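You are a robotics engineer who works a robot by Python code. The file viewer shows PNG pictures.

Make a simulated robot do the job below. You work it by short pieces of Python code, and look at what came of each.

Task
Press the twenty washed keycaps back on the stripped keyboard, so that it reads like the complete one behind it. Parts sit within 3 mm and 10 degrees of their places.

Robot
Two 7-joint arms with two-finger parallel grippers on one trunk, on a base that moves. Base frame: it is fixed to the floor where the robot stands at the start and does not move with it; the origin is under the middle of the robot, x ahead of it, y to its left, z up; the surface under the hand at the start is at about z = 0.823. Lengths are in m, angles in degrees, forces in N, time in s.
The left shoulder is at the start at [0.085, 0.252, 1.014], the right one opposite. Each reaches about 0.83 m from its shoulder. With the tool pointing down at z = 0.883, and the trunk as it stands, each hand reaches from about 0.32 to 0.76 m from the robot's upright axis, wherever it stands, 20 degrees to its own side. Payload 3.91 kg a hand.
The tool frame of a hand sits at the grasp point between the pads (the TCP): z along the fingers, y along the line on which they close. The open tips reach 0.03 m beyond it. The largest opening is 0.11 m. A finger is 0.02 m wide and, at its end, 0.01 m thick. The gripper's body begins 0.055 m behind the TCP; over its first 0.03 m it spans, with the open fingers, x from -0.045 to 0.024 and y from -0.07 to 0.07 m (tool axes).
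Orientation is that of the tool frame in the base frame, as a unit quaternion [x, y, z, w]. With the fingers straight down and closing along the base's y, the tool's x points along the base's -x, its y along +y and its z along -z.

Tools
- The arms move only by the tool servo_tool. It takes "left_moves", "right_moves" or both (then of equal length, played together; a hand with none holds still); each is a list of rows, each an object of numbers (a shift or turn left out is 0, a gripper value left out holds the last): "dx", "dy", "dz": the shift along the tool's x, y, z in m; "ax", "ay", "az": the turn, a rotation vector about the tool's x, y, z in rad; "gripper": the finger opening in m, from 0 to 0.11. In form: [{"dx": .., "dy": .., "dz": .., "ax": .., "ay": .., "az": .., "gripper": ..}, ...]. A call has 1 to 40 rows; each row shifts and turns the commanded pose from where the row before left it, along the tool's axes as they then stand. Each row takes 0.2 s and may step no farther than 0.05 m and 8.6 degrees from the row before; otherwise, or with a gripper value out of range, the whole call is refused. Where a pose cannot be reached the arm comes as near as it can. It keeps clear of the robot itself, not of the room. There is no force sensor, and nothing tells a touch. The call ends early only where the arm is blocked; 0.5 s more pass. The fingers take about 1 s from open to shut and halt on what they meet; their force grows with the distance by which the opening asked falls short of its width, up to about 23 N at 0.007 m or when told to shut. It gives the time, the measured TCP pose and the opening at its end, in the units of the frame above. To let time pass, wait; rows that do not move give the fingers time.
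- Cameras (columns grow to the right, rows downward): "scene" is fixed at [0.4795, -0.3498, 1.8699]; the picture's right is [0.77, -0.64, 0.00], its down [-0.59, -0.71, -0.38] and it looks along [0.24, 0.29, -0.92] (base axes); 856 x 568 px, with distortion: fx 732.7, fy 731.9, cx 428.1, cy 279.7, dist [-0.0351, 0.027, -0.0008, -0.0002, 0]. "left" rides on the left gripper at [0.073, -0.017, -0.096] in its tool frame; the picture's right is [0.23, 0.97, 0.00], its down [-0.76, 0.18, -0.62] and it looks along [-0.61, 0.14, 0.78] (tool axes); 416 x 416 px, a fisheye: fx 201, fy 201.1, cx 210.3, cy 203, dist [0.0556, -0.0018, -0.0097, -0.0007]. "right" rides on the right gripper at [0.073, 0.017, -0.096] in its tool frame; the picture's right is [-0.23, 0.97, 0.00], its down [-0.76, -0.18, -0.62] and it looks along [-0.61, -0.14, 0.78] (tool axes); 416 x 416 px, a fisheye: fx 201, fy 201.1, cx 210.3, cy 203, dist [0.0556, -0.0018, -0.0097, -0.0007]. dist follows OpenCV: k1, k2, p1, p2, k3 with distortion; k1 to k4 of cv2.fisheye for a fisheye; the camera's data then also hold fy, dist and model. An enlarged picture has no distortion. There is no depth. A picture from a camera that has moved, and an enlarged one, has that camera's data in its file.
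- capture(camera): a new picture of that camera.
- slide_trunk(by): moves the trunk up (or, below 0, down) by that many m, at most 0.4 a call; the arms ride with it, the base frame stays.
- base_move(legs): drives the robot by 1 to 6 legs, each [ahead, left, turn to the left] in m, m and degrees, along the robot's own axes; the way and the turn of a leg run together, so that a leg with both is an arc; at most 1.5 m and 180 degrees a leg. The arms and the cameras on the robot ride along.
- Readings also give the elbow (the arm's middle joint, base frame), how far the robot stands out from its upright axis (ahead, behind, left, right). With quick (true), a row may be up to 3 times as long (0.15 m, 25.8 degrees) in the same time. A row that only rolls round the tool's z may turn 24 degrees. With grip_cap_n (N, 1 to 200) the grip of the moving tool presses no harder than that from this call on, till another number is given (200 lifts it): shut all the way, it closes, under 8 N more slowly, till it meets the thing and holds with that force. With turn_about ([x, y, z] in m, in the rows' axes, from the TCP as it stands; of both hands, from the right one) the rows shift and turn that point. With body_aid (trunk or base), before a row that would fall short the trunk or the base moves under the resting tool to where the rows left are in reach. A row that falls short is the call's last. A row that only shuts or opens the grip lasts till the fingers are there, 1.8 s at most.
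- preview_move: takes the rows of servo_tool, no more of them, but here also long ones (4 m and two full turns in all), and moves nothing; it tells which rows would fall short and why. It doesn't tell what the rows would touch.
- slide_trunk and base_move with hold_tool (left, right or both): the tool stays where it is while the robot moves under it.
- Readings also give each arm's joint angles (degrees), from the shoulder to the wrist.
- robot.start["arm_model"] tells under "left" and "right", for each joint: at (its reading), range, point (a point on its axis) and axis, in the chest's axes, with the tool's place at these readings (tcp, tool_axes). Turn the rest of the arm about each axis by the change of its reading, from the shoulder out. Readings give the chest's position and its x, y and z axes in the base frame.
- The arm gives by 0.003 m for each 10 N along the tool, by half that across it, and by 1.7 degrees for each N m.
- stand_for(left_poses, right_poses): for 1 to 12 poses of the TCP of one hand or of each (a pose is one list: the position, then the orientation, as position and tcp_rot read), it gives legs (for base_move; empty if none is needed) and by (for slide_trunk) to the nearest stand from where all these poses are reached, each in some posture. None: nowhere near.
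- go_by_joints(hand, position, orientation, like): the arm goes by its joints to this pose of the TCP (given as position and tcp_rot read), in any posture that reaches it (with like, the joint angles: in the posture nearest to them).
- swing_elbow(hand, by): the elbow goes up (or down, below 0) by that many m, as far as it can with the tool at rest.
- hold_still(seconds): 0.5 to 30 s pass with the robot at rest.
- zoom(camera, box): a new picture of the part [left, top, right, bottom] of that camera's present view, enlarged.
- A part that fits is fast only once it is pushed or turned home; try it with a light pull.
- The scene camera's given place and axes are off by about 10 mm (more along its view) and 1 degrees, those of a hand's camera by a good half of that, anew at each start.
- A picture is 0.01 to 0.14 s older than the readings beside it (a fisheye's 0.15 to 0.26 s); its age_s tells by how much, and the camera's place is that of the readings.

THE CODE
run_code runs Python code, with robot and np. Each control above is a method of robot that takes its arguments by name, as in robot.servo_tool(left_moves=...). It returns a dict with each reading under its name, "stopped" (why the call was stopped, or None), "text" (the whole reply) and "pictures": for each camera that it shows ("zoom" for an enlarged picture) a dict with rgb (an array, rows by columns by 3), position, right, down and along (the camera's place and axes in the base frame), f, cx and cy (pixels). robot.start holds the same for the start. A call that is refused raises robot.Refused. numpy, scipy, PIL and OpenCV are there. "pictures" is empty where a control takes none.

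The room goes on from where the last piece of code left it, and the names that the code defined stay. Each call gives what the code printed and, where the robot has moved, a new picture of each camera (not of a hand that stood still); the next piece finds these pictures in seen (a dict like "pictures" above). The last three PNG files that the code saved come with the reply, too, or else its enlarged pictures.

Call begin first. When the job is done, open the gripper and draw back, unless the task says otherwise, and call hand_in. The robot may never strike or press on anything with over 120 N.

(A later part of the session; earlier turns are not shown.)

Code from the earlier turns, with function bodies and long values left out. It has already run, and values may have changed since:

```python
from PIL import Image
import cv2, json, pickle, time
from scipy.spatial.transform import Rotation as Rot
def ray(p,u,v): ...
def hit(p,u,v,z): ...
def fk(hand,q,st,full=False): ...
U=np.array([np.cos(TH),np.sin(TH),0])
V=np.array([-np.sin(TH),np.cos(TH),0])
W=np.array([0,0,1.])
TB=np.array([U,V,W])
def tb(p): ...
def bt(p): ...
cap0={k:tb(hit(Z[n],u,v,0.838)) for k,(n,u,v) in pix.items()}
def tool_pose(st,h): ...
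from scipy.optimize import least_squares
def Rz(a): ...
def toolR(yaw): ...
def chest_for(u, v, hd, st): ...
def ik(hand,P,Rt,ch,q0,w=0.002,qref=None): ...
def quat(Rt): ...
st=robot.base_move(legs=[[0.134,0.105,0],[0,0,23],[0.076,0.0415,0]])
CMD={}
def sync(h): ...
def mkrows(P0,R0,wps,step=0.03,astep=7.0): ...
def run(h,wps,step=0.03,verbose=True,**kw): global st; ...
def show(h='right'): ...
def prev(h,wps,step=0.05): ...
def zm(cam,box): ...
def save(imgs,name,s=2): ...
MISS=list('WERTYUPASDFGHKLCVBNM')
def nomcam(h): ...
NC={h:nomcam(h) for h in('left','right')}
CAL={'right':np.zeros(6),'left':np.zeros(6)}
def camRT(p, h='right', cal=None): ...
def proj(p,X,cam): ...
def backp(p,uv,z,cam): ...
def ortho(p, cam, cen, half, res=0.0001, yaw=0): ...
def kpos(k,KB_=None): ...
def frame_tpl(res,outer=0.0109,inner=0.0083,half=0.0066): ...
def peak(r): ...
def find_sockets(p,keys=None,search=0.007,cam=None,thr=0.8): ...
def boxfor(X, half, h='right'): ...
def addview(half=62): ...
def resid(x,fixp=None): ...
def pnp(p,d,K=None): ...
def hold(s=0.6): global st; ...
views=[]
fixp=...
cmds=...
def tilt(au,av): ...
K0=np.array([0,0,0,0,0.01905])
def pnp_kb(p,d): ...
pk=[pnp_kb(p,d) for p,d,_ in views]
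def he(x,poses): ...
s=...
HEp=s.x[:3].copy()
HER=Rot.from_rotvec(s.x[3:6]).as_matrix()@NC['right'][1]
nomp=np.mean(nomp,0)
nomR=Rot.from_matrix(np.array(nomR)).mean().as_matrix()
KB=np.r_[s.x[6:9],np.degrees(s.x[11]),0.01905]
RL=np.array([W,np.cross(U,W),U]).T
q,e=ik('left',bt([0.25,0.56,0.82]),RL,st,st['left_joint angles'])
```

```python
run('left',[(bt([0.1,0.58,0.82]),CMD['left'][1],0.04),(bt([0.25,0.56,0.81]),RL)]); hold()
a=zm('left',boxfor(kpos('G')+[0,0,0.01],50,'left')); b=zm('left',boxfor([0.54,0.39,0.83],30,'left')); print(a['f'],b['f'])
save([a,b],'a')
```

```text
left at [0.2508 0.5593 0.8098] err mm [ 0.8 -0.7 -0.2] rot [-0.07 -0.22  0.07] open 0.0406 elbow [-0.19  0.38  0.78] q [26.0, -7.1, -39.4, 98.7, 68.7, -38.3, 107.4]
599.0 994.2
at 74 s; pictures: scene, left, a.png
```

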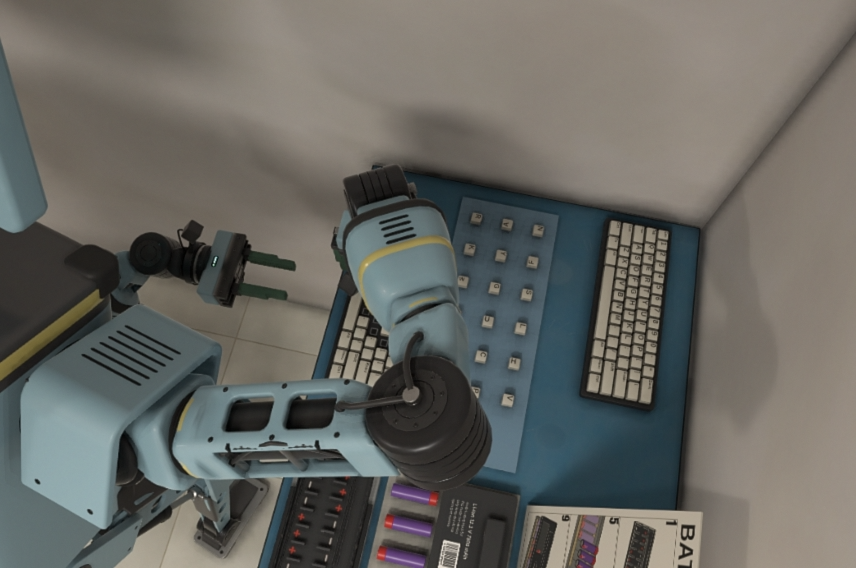

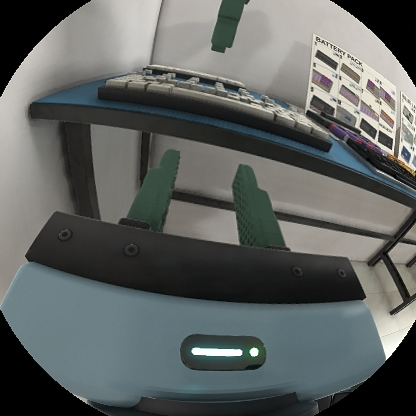

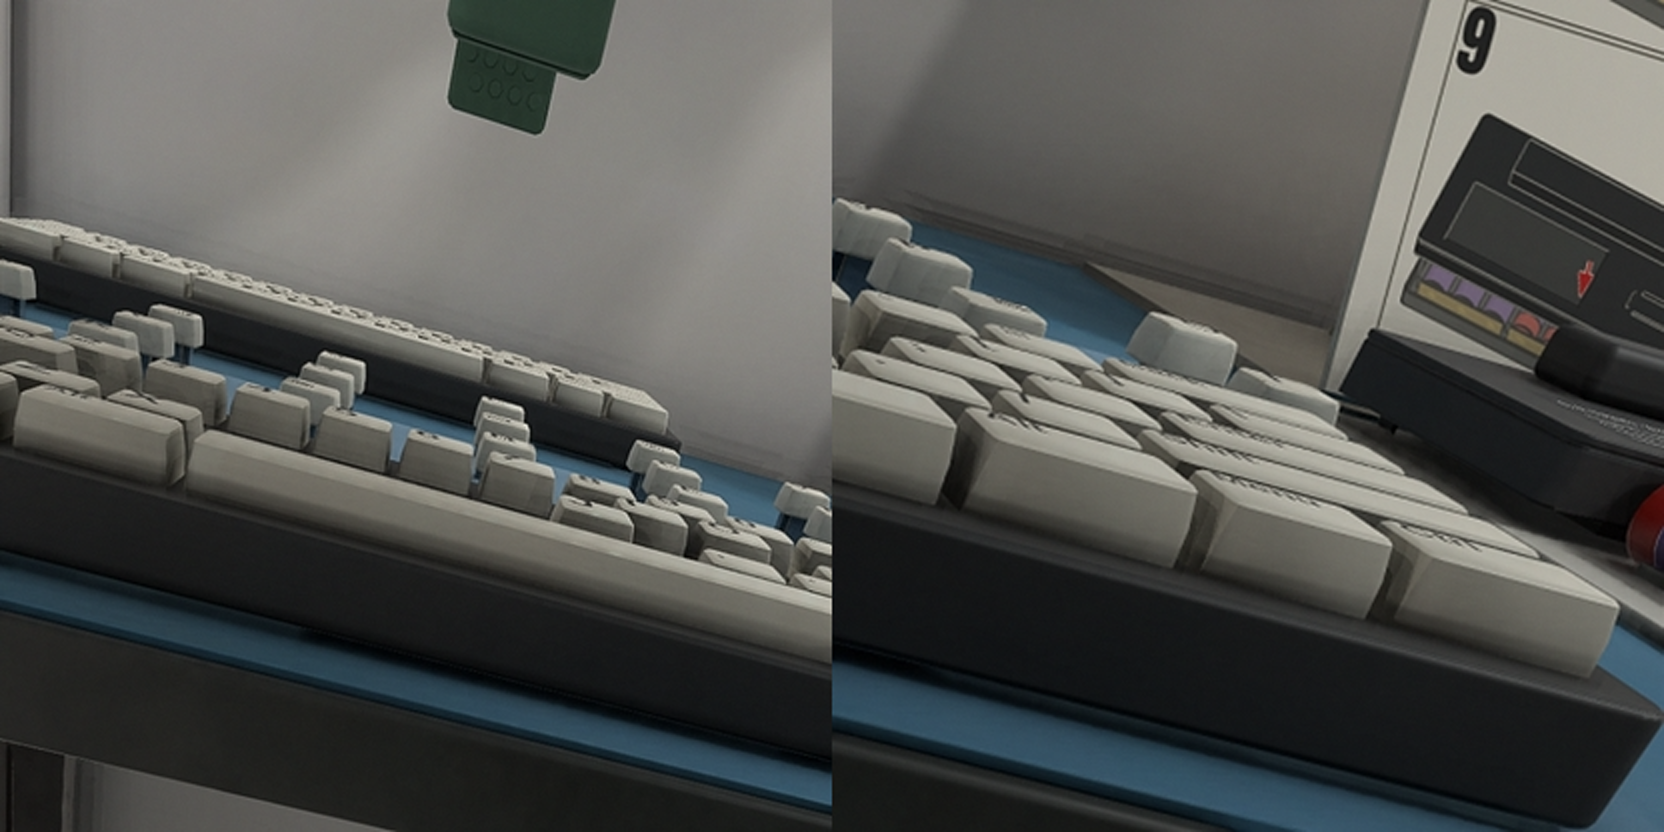

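```python
def side(p,cam,cen,half,res=0.0001,ex=(0,-1,0)):
    hx,hy=(half,half) if np.isscalar(half) else half
    nx,ny=int(round(hx/res)),int(round(hy/res))
    gx,gy=np.meshgrid(np.arange(-nx,nx+1)*res,np.arange(-ny,ny+1)*res)
    X=np.array(cen)+gx.reshape(-1,1)*np.array(ex,float)+gy.reshape(-1,1)*np.array([0,0,-1.])
    uv=proj(p,X,cam).astype(np.float32).reshape(gx.shape+(2,))
    return cv2.remap(p['rgb'],uv[...,0],uv[...,1],cv2.INTER_CUBIC,borderValue=(255,0,255))
run('left',[(bt([0.28,0.56,0.845]),RL)]); hold()
a=zm('left',boxfor([0.585,0.59,0.835],22,'left')); print(a['f'])
b=zm('left',boxfor([0.44,0.55,0.84],24,'left')); print(b['f'])
save([a,b],'a')
```

```text
left at [0.2806 0.5597 0.845 ] err mm [ 0.6 -0.3  0. ] rot [ 0.07 -0.15  0.07] open 0.0406 elbow [-0.17  0.41  0.78] q [32.2, -8.0, -45.1, 98.8, 60.7, -34.2, 120.3]
1496.8
1523.8
at 75 s; pictures: scene, left, a.png
```

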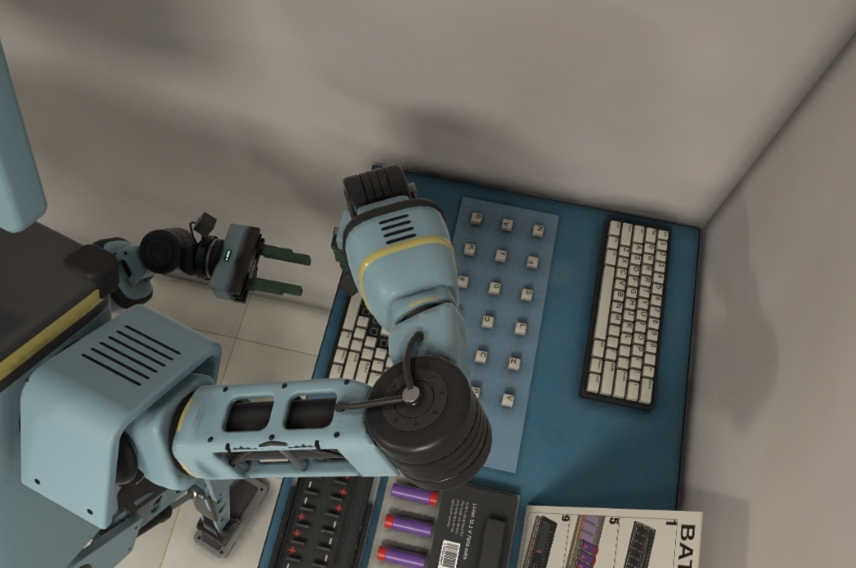

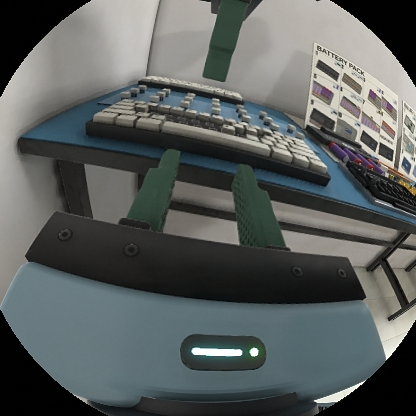

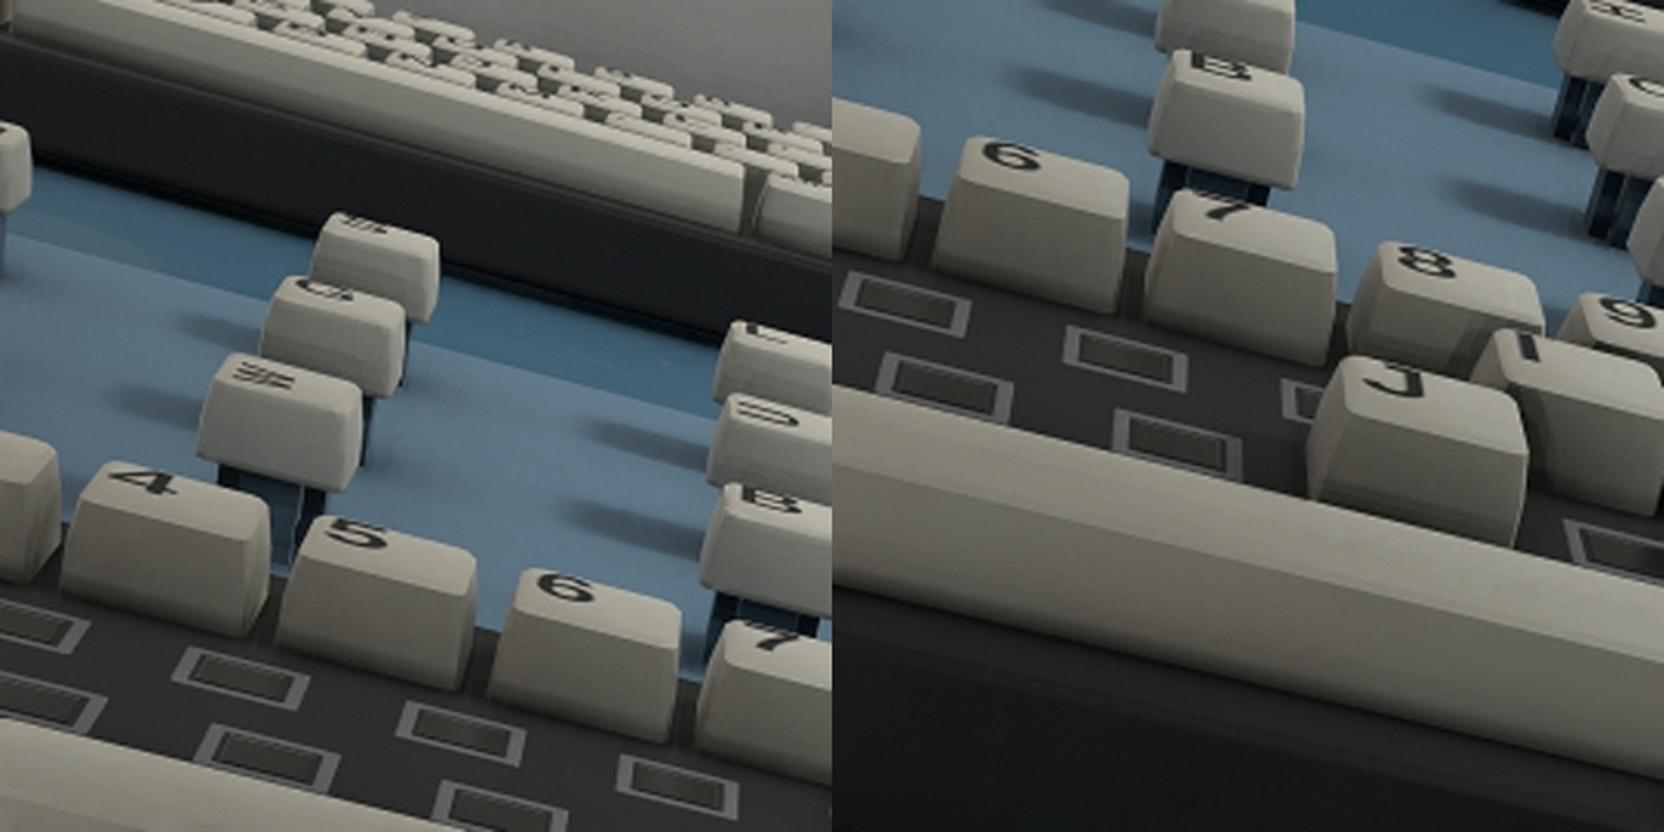

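```python
pk=[pnp_kb(p,d) for p,d,_ in views]
vc=[(KB[:3]+Rz(KB[3])@c,Rz(KB[3])@R_) for c,R_ in pk]
def gray(o): return o.astype(np.float32).mean(2)
def valid(o): return not np.any((o[...,0]==255)&(o[...,1]==0))
for name,kk in [('J','J'),('X','X'),('6',(6.5,2)),('4',(4.5,2))]:
    best=[]
    for h in np.arange(0.006,0.0125,0.0001):
        ims=[]
        for (p,_,_),cam in zip(views,vc):
            o=ortho(p,cam,kpos(kk)+[0.002,0.002,h],0.0045,0.0001,KB[3])
            if valid(o): g=gray(o); ims.append((g-g.mean())/g.std())
        best.append((np.mean(np.var(ims,axis=0)),h,len(ims)))
    print(name,min(best))
h=min(best)[1]
ims=[ortho(views[i][0],vc[i],kpos('J')+[0,0,h],0.014,0.0001,KB[3]) for i in (2,7,10)]
ims0=[ortho(views[i][0],vc[i],kpos('J')+[0,0,0],0.014,0.0001,KB[3]) for i in (2,7,10)]
def grid(o,res=0.0001,ticks=(-9,-7.5,0,7.5,9),s=2):
    o=cv2.resize(o,None,fx=s,fy=s,interpolation=cv2.INTER_CUBIC).copy(); cy,cx=(o.shape[0]-1)/2,(o.shape[1]-1)/2
    for t in ticks:
        d=t*1e-3/res*s; o[int(round(cy+d)),::4]=(255,0,0); o[::4,int(round(cx+d))]=(255,0,0)
    return o
Image.fromarray(np.vstack([np.hstack([grid(o) for o in ims]),np.hstack([grid(o) for o in ims0])])).save('a.png')
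```

```text
J (np.float32(0.0039102132), np.float64(0.008300000000000005), 16)
X (np.float32(0.005381895), np.float64(0.008300000000000005), 16)
6 (np.float32(0.0050515006), np.float64(0.008300000000000005), 16)
4 (np.float32(0.0056760316), np.float64(0.008300000000000005), 14)
at 75 s; pictures: a.png
```

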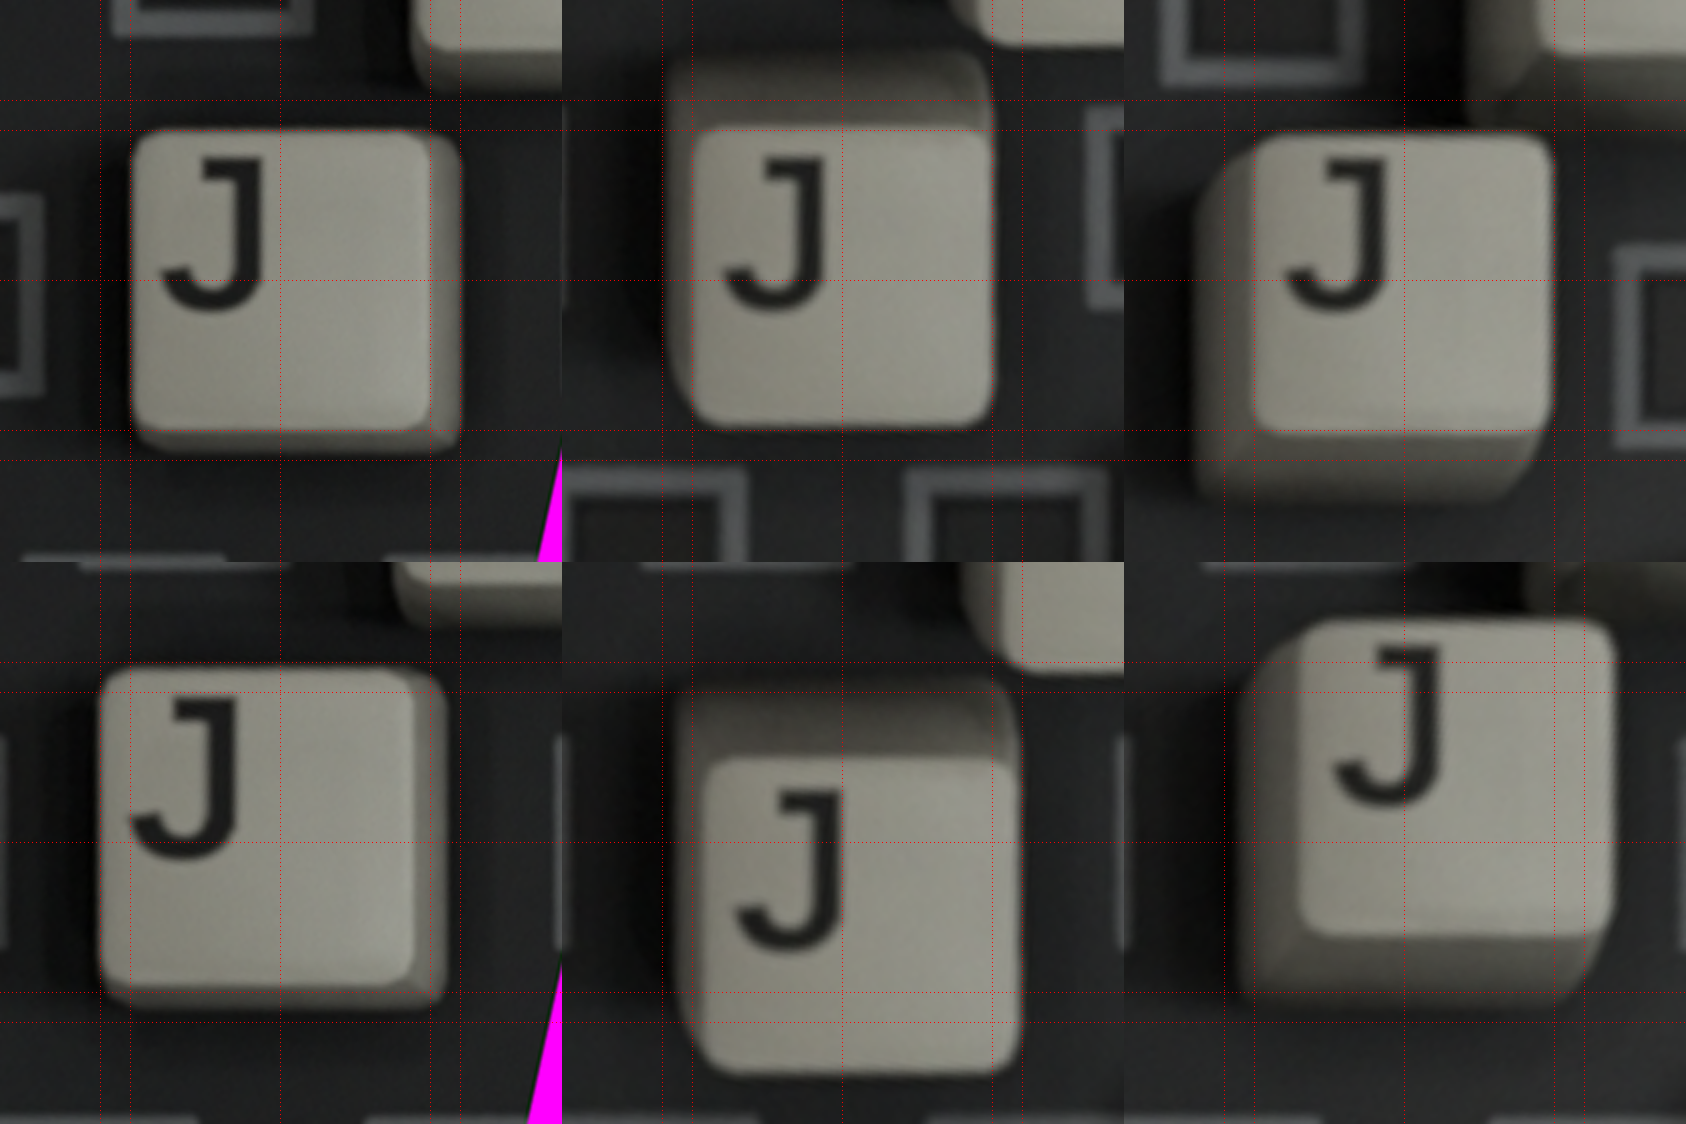

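```python
ZT=0.0083
def pnp_cam(pairs,prior=True):
    # pairs: list of (picture, X array, uv array), all from one hand pose
    c0,R0=camRT(pairs[0][0])
    def f(x):
        cam=(c0+x[:3],Rot.from_rotvec(x[3:]).as_matrix()@R0)
        return np.r_[np.concatenate([(proj(p,X,cam)-uv).ravel() for p,X,uv in pairs]),0.1*x[:3]/0.001,0.1*x[3:]/np.radians(0.1)]
    s=least_squares(f,np.zeros(6),x_scale=1e-3,loss='soft_l1',f_scale=0.3)
    return (c0+s.x[:3],Rot.from_rotvec(s.x[3:]).as_matrix()@R0),s.x,np.sqrt(np.mean(s.fun[:-6]**2))
def sockpair(p,keys=None,search=0.003):
    d=find_sockets(p,keys,search,thr=0.88); return (p,np.array([kpos(k) for k in d]),np.array([v[0] for v in d.values()]))
def rough(k):  # scene estimate, scaled and turned into the hand camera's frame
    d=(cap0[k]-np.array([0.4226,0.5545,0.838]))*1.016; d[2]=0
    return np.array([KB[0],KB[1],0.842])+Rz(-0.55)@d
mv=[]
for (u,v,z) in [(0.50,0.62,0.93),(0.52,0.53,0.93),(0.47,0.56,0.92)]:
    run('right',[(bt([u,v,z]),toolR(0),0.11)],verbose=False); hold(0.8)
    pa=zm('right',boxfor(kpos('G'),60)); pr=sockpair(pa); cam,x,e=pnp_cam([pr]); print(len(pr[1]),x*1000,e)
    pb=zm('right',boxfor(rough('B'),30)); mv.append((pb,cam))
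Image.fromarray(np.hstack([grid(ortho(p,c,rough('B'),0.014,0.0001,KB[3])) for p,c in mv])).save('a.png')
save([p for p,c in mv],'b',1.3)
```

```text
14 [ 1.035  -0.1293  0.2432 -0.4899  0.2643  0.3549] 0.04959357306572762
12 [-0.3063  0.9335 -0.1495  1.6639 -0.2688 -0.4337] 0.04611159754343971
16 [-0.0361 -0.0002 -0.786  -0.0754 -0.3217 -0.088 ] 0.03273772690569952
at 81 s; pictures: scene, right, a.png, b.png
```

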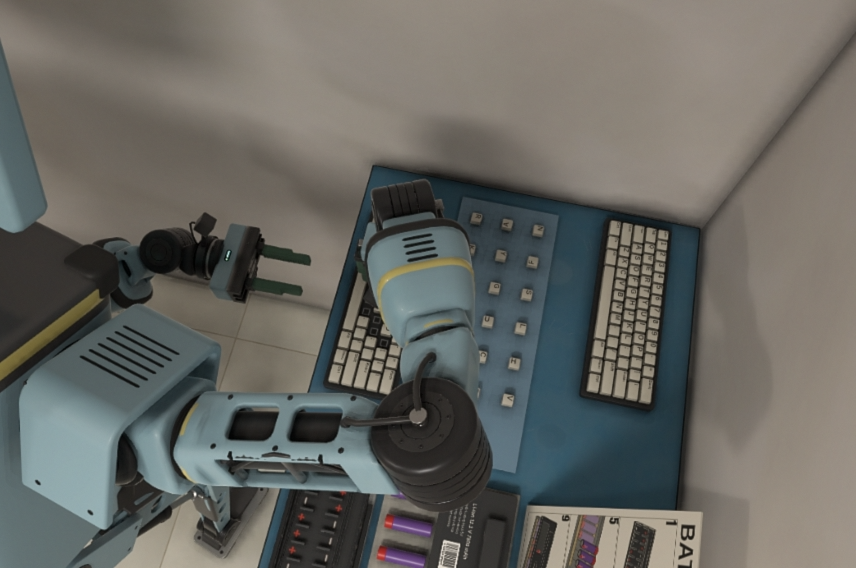

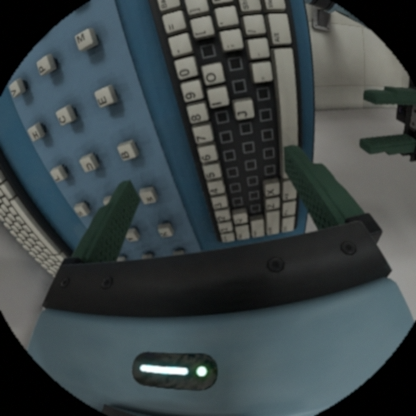

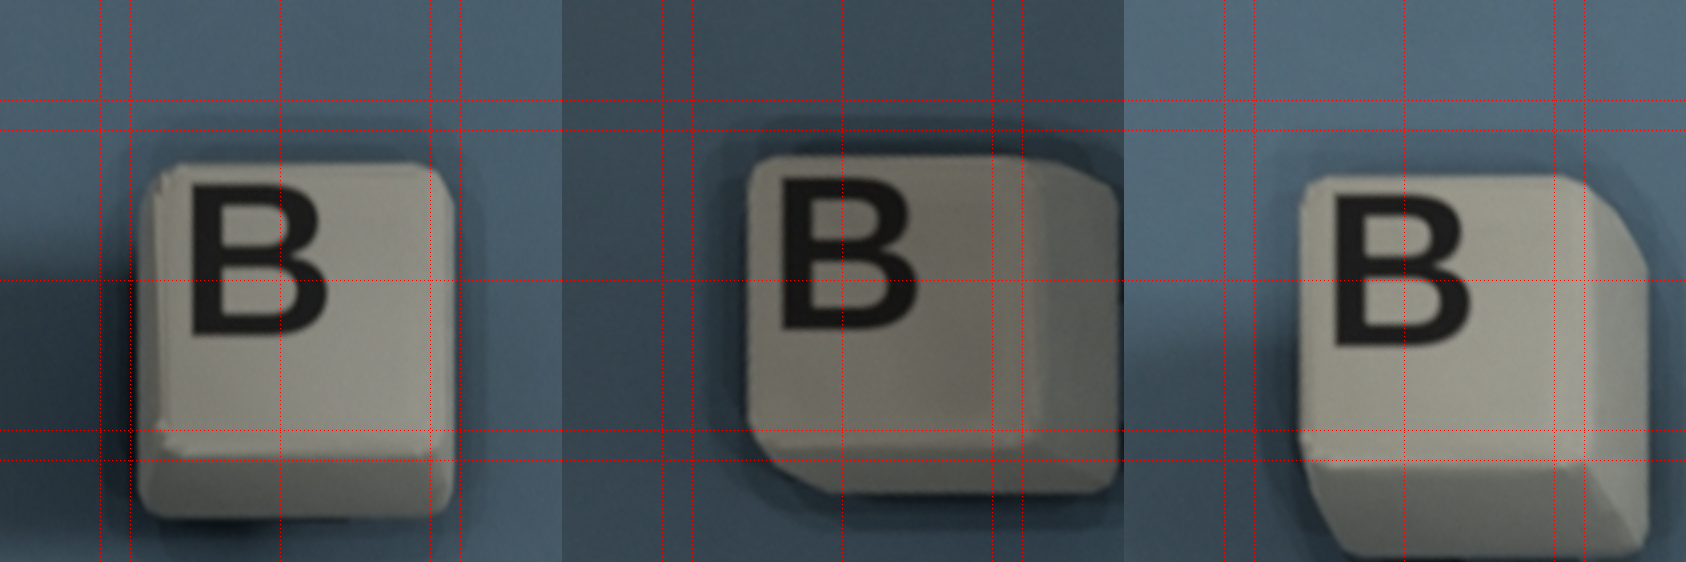

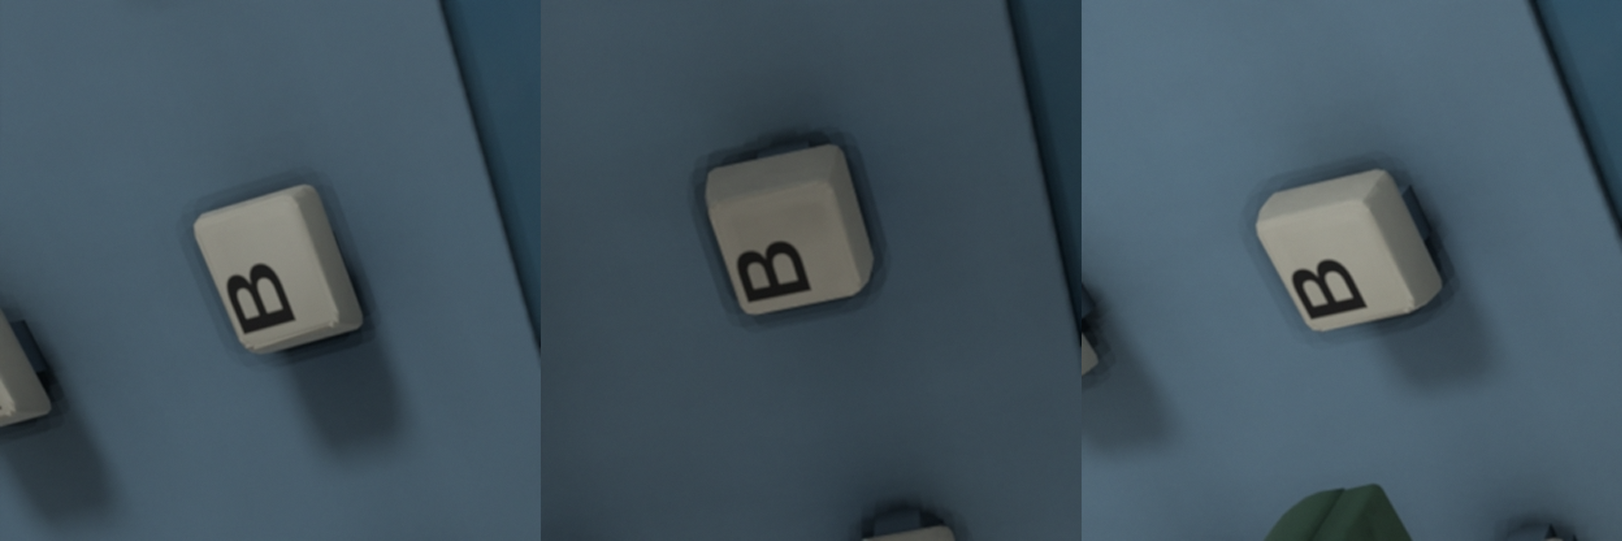

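```python
def legend_tri(mv,X0):
    res=[]
    for z in np.arange(0.836,0.850,0.0002):
        X=X0.copy(); X[2]=z; ims=[]
        for p,c in mv:
            g=gray(ortho(p,c,X,0.0045,0.0001,KB[3])); ims.append((g-g.mean())/g.std())
        res.append((np.mean(np.var(ims,axis=0)),z))
    return min(res)
print(legend_tri(mv,rough('B')+[0.0005,0.0005,0]))
def rsq(a,r,n=5):
    pts=[]
    for k,(sx,sy) in enumerate([(1,1),(-1,1),(-1,-1),(1,-1)]):
        for t in np.linspace(0,np.pi/2,n)+k*np.pi/2: pts.append([sx*(a-r)+r*np.cos(t),sy*(a-r)+r*np.sin(t)])
    return np.array(pts)
def cap_pts(X,Rm,sh):
    at,ab,h,r=sh
    t=rsq(at,r); b=rsq(ab,r)
    return X+np.vstack([np.c_[t,np.zeros(len(t))],np.c_[b,-h*np.ones(len(b))]])@Rm.T
def hull_dist(uv,pts):
    hl=cv2.convexHull(uv.astype(np.float32),returnPoints=False)[:,0]; A=uv[hl]; B=np.roll(A,-1,0); e=B-A; n=np.c_[e[:,1],-e[:,0]]; n/=np.linalg.norm(n,axis=1)[:,None]+1e-12
    if np.dot(n[0],A[0]-A.mean(0))<0: n=-n
    return np.max(pts@n.T-np.sum(A*n,1),axis=1)
def mat_contour(p,uvc):
    im=cv2.GaussianBlur(p['rgb'].astype(np.float32),(0,0),0.7); s=3
    im=cv2.resize(im,None,fx=s,fy=s,interpolation=cv2.INTER_CUBIC)
    m=((im[...,0]-im[...,2])>-6).astype(np.uint8)
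    m=cv2.morphologyEx(m,cv2.MORPH_OPEN,np.ones((7,7),np.uint8))
    m&=(im[...,0]>42).astype(np.uint8)|cv2.erode(m,np.ones((15,15),np.uint8))
    cs,_=cv2.findContours(m,cv2.RETR_EXTERNAL,cv2.CHAIN_APPROX_NONE)
    c=max(cs,key=lambda c:cv2.pointPolygonTest(c,(float(uvc[0]*s),float(uvc[1]*s)),True))
    return ((c[::6,0]+0.5)/s-0.5)
cs=[mat_contour(p,proj(p,rough('B'),c)[0]) for p,c in mv]
def f(x):
    return np.concatenate([hull_dist(proj(p,cap_pts(x[:3],Rz(x[3]),x[4:8]),c),k) for (p,c),k in zip(mv,cs)])
s=least_squares(f,np.r_[rough('B'),-1,0.0074,0.0083,0.008,0.0015],x_scale=[1e-4]*3+[0.3]+[1e-4]*4,loss='soft_l1',f_scale=0.5,diff_step=1e-5)
print(s.x[:4],s.x[4:]*1000,np.std(s.fun))
ims=[]
for (p,c),k in zip(mv,cs):
    o=cv2.resize(p['rgb'],None,fx=3,fy=3,interpolation=cv2.INTER_CUBIC)
    for q in proj(p,cap_pts(s.x[:3],Rz(s.x[3]),s.x[4:8]),c): cv2.circle(o,tuple(int(round(t)) for t in (q+0.5)*3-0.5),2,(255,0,0),-1)
    for q in k: cv2.circle(o,tuple(int(round(t)) for t in (q+0.5)*3-0.5),1,(0,255,0),-1)
    cx,cy=(k.mean(0)*3).astype(int); ims.append(o[cy-270:cy+270,cx-270:cx+270])
save(ims,'a',1)
```

```text
(np.float32(0.005777125), np.float64(0.8391999999999996))
[ 0.5466  0.5456  0.8383 -0.9606] [7.6245 8.3415 6.9685 1.738 ] 0.4831592157312223
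at 81 s; pictures: a.png
```

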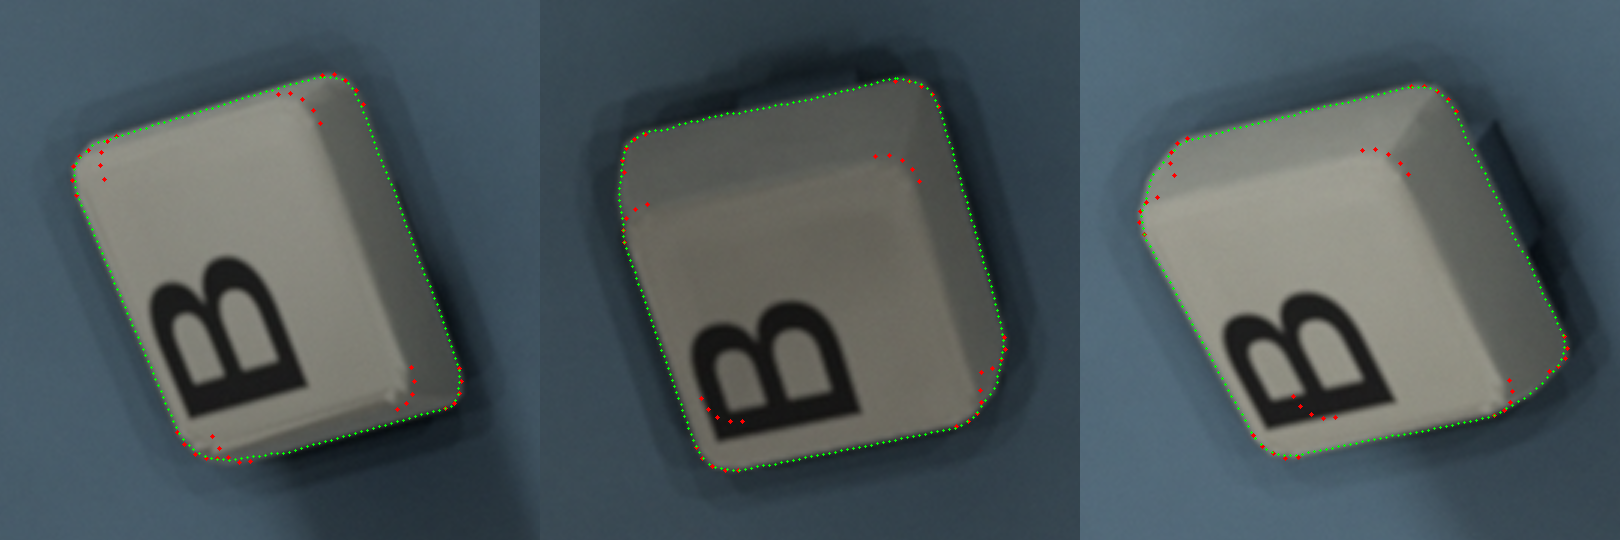

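```python
def planeview(p,cam,cen,ex,ey,half,res=0.0001):
    hx,hy=(half,half) if np.isscalar(half) else half
    nx,ny=int(round(hx/res)),int(round(hy/res))
    gx,gy=np.meshgrid(np.arange(-nx,nx+1)*res,np.arange(-ny,ny+1)*res)
    X=np.array(cen)+gx.reshape(-1,1)*np.array(ex,float)+gy.reshape(-1,1)*np.array(ey,float)
    uv=proj(p,X,cam).astype(np.float32).reshape(gx.shape+(2,))
    return cv2.remap(p['rgb'],uv[...,0],uv[...,1],cv2.INTER_CUBIC,borderValue=(255,0,255))
TC=(HEp,HER)
ims=[]
for g in (0.11,0.07):
    run('right',[(bt([0.50,0.56,0.93]),toolR(0),g)],verbose=False); hold(1.0); print(st['right_opening'])
    P,Rt=tool_pose(st,'right'); row=[]
    for sg in(-1,1):
        y=sg*st['right_opening']/2
        p=zm('right',boxfor(tb(P+Rt@np.array([0,y,0.022])),30))
        o=planeview(p,TC,[0,y,0.03],[1,0,0],[0,0,1],0.016); o=np.clip(o.astype(float)*1.8,0,255).astype(np.uint8)
        row.append(grid(o,ticks=(-10,0,10)))
    ims.append(np.hstack(row))
Image.fromarray(np.vstack(ims)).save('a.png')
```

```text
0.1099
0.0698
at 85 s; pictures: scene, right, a.png
```

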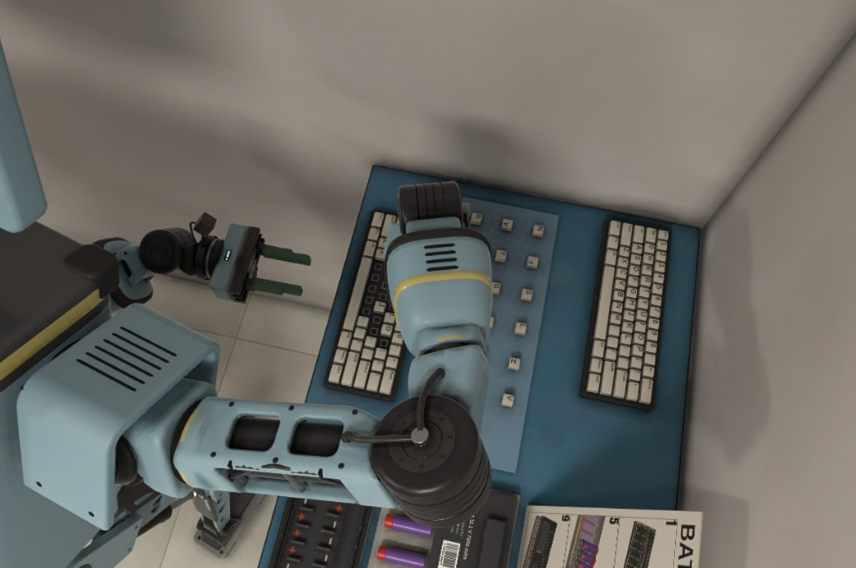

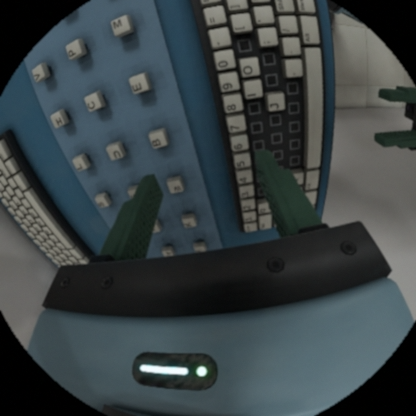

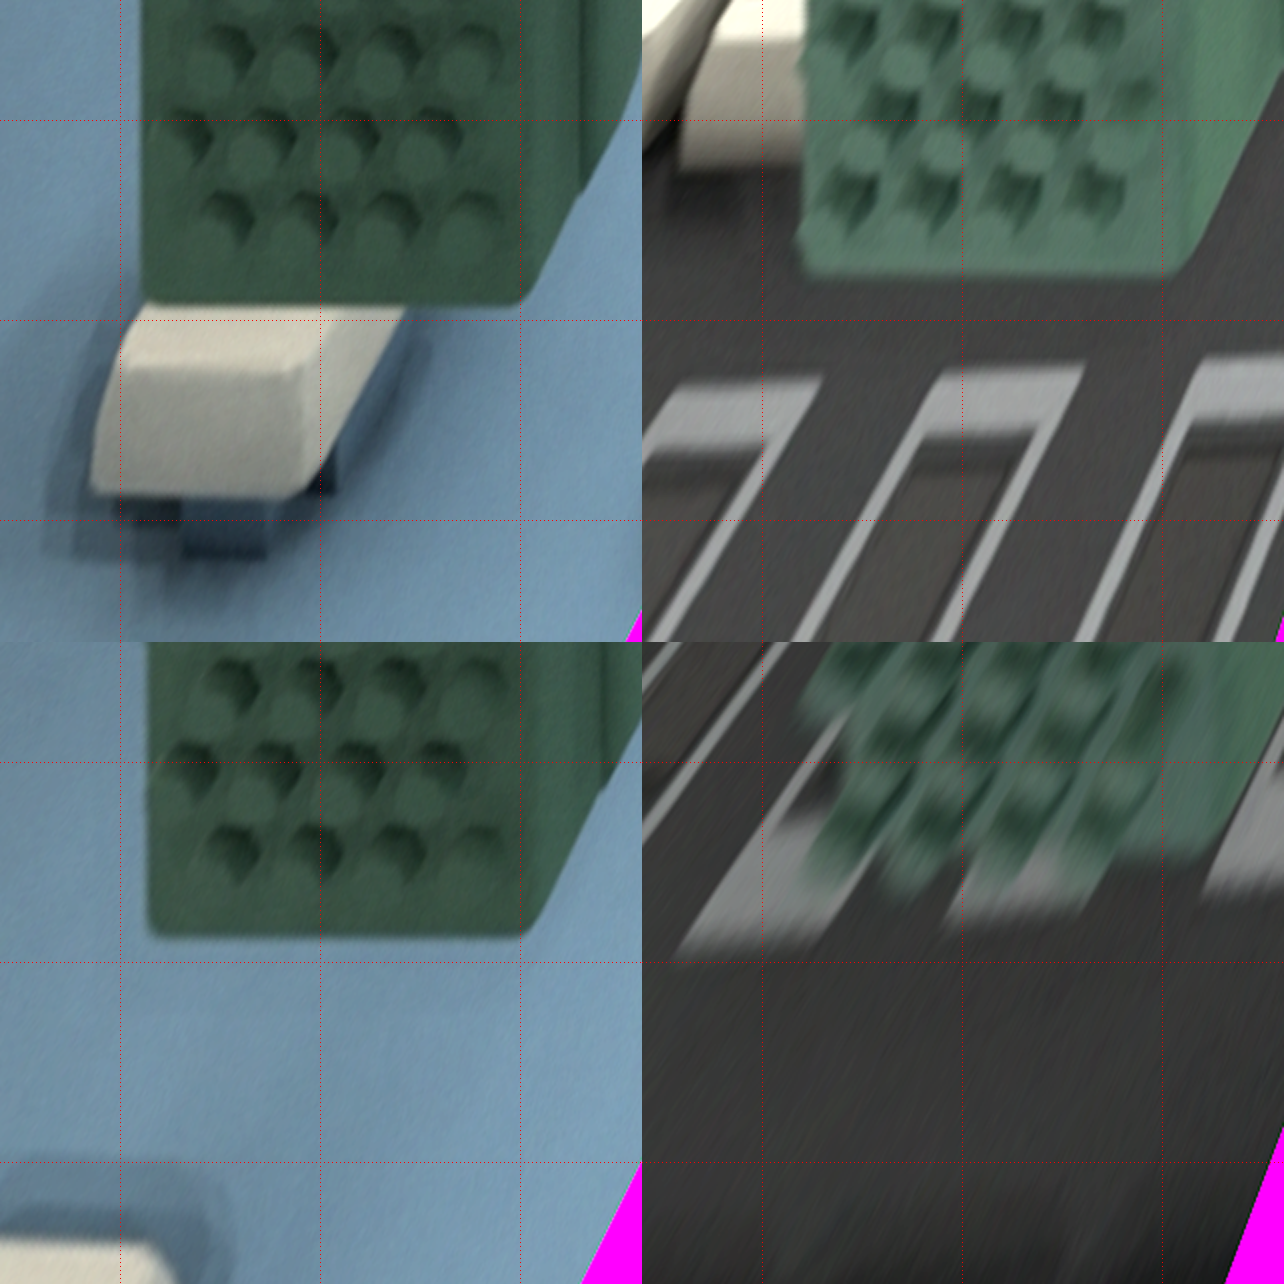

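```python
ZL=0.8392; TIP=0.0303; SH=np.array([0.007625,0.00834,0.00697,0.00174]); DSH=0.0009
ROT={k:0 for k in MISS}; ROT.update(W=90,U=90,H=90,M=-90,D=-90,A=180,F=180)
CAPX={k:rough(k)+[-0.0016,-0.0009,0] for k in MISS}
for k in CAPX: CAPX[k][2]=ZL
print(CAPX['B'])
def mat_contour(p,uvc):
    im=cv2.GaussianBlur(p['rgb'].astype(np.float32),(0,0),0.7); s=3
    im=cv2.resize(im,None,fx=s,fy=s,interpolation=cv2.INTER_CUBIC)
    m=(((im[...,0]-im[...,2])>-6)&((im[...,1]-im[...,0])<10)).astype(np.uint8)
    m=cv2.morphologyEx(m,cv2.MORPH_OPEN,np.ones((7,7),np.uint8))
    m&=(im[...,0]>36).astype(np.uint8)|cv2.erode(m,np.ones((15,15),np.uint8))
    cs,_=cv2.findContours(m,cv2.RETR_EXTERNAL,cv2.CHAIN_APPROX_NONE)
    c=max(cs,key=lambda c:cv2.pointPolygonTest(c,(float(uvc[0]*s),float(uvc[1]*s)),True))
    return ((c[::6,0]+0.5)/s-0.5)
def fit_cap(p,cam,X0,freez=False):
    k=mat_contour(p,proj(p,X0,cam)[0])
    def f(x): return hull_dist(proj(p,cap_pts(np.array([X0[0]+x[0]*1e-3,X0[1]+x[1]*1e-3,X0[2]-DSH+(x[3]*1e-3 if freez else 0)]),Rz(x[2]),SH),cam),k)
    s=least_squares(f,[0,0,-1,0],loss='soft_l1',f_scale=0.5)
    return X0+np.array([s.x[0],s.x[1],s.x[3] if freez else 0])*1e-3,s.x[2],np.std(s.fun),k
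def overlay(p,cam,X,Rm,k=None,s=2):
    o=cv2.resize(p['rgb'],None,fx=s,fy=s,interpolation=cv2.INTER_CUBIC)
    for q in proj(p,cap_pts(X-Rm[:,2]*DSH,Rm,SH),cam): cv2.circle(o,tuple(int(round(t)) for t in (q+0.5)*s-0.5),2,(255,0,0),-1)
    if k is not None:
        for q in k: cv2.circle(o,tuple(int(round(t)) for t in (q+0.5)*s-0.5),1,(0,255,0),-1)
    return o
def cmdcam():
    P,Rt=CMD['right']; return tb(P+Rt@HEp),TB@Rt@HER
k='E'
run('right',[(bt([*CAPX[k][:2],0.90]),toolR(-1),0.034),(bt([*CAPX[k][:2],0.878]),toolR(-1))],verbose=False); hold(0.8); show()
p=zm('right',boxfor(CAPX[k],28))
for cam in (cmdcam(),camRT(p)):
    for fz in (True,False):
        X,yw,e,kk=fit_cap(p,cam,CAPX[k],fz); print(X,yw,e)
save(overlay(p,cam,X,Rz(yw),kk),'a',1)
```

```text
[0.5453 0.5457 0.8392]
right at [0.546  0.489  0.8774] err mm [ 1.9 -0.8 -0.6] rot [ 0.11 -0.04  0.1 ] open 0.0338 elbow [0.56 0.18 1.06] q [6.3, 81.3, 20.9, 117.1, 81.8, -91.7, 9.5]
[0.5438 0.4898 0.8393] -1.1629019132884588 1.1042303001009952
[0.5438 0.4899 0.8392] -1.110147483188555 1.109324572563944
[0.5453 0.4883 0.8391] -1.0122472625525751 1.1114065715196648
[0.5453 0.4882 0.8392] -1.0523759426586705 1.108345304554585
at 87 s; pictures: scene, right, a.png
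```

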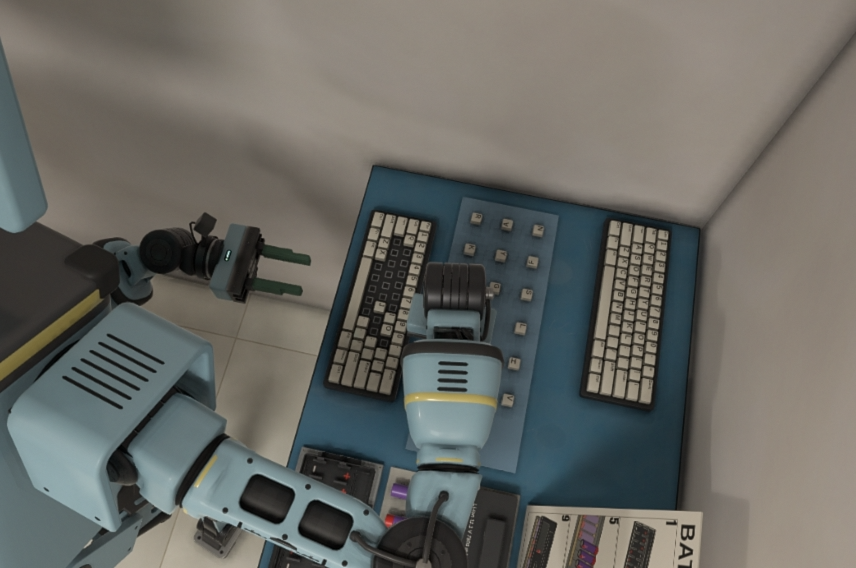

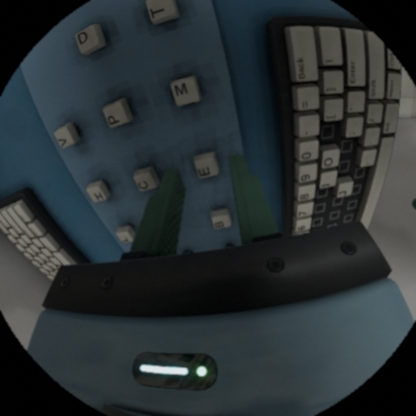

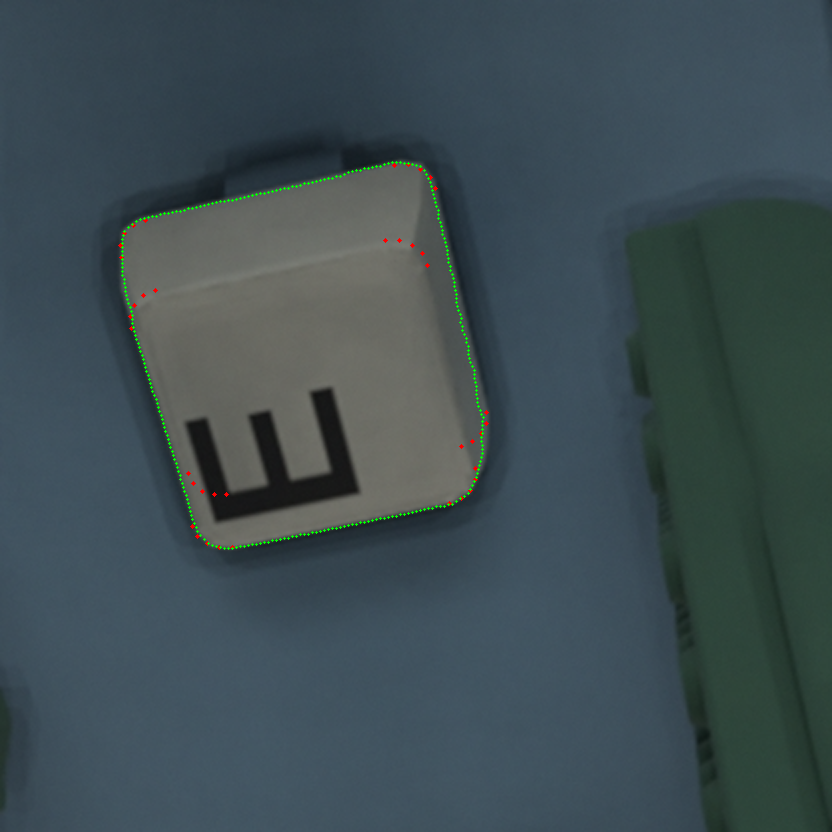

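```python
X,yw,e,kk=fit_cap(p,cmdcam(),CAPX[k])
run('right',[(bt([X[0],X[1],ZL-0.0045+TIP]),toolR(yw),0.030,0.007)],verbose=False); hold(0.7); show()
p1=zm('right',boxfor(X,28)); cam1=cmdcam()
X1,yw1,e,kk=fit_cap(p1,cam1,X,True); print(X1,yw1,e,'rel',1000*(X1-tb(CMD['right'][0])))
st=robot.servo_tool(right_moves=[dict(gripper=0.0)],grip_cap_n=10); hold(0.5); show()
p2=zm('right',boxfor(X,28))
run('right',[(CMD['right'][0]+[0,0,0.012],CMD['right'][1],None,0.004),(CMD['right'][0]+[0,0,0.035],CMD['right'][1])],verbose=False); hold(0.7); show()
Xh=X+[0,0,0.035]
p3=zm('right',boxfor(Xh,28)); pl=zm('left',boxfor(Xh-[0,0,0.008],22,'left'))
Image.fromarray(np.vstack([np.hstack([p1['rgb'],p2['rgb']]),np.hstack([p3['rgb'],pl['rgb']])])).resize((1400,1400),Image.BICUBIC).save('a.png')
```

```text
right at [0.5458 0.4906 0.8644] err mm [ 2.   0.8 -0.6] rot [ 0.11 -0.04  0.21] open 0.0296 elbow [0.56 0.18 1.06] q [6.1, 81.7, 18.6, 116.7, 81.1, -89.2, 9.7]
[0.5441 0.4898 0.8382] -2.1250905216872202 5.490362636225337 rel [  0.2225  -0.0388 -26.7943]
right at [0.5458 0.4906 0.8645] err mm [ 2.   0.8 -0.5] rot [ 0.11 -0.04  0.21] open 0.0157 elbow [0.56 0.18 1.06] q [6.1, 81.7, 18.6, 116.7, 81.1, -89.2, 9.7]
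right at [0.5456 0.49   0.8996] err mm [ 1.7  0.1 -0.4] rot [-0.   -0.    0.21] open 0.0 elbow [0.56 0.18 1.07] q [7.7, 81.6, 23.3, 117.4, 83.8, -95.0, 9.8]
at 92 s; pictures: scene, right, a.png
```

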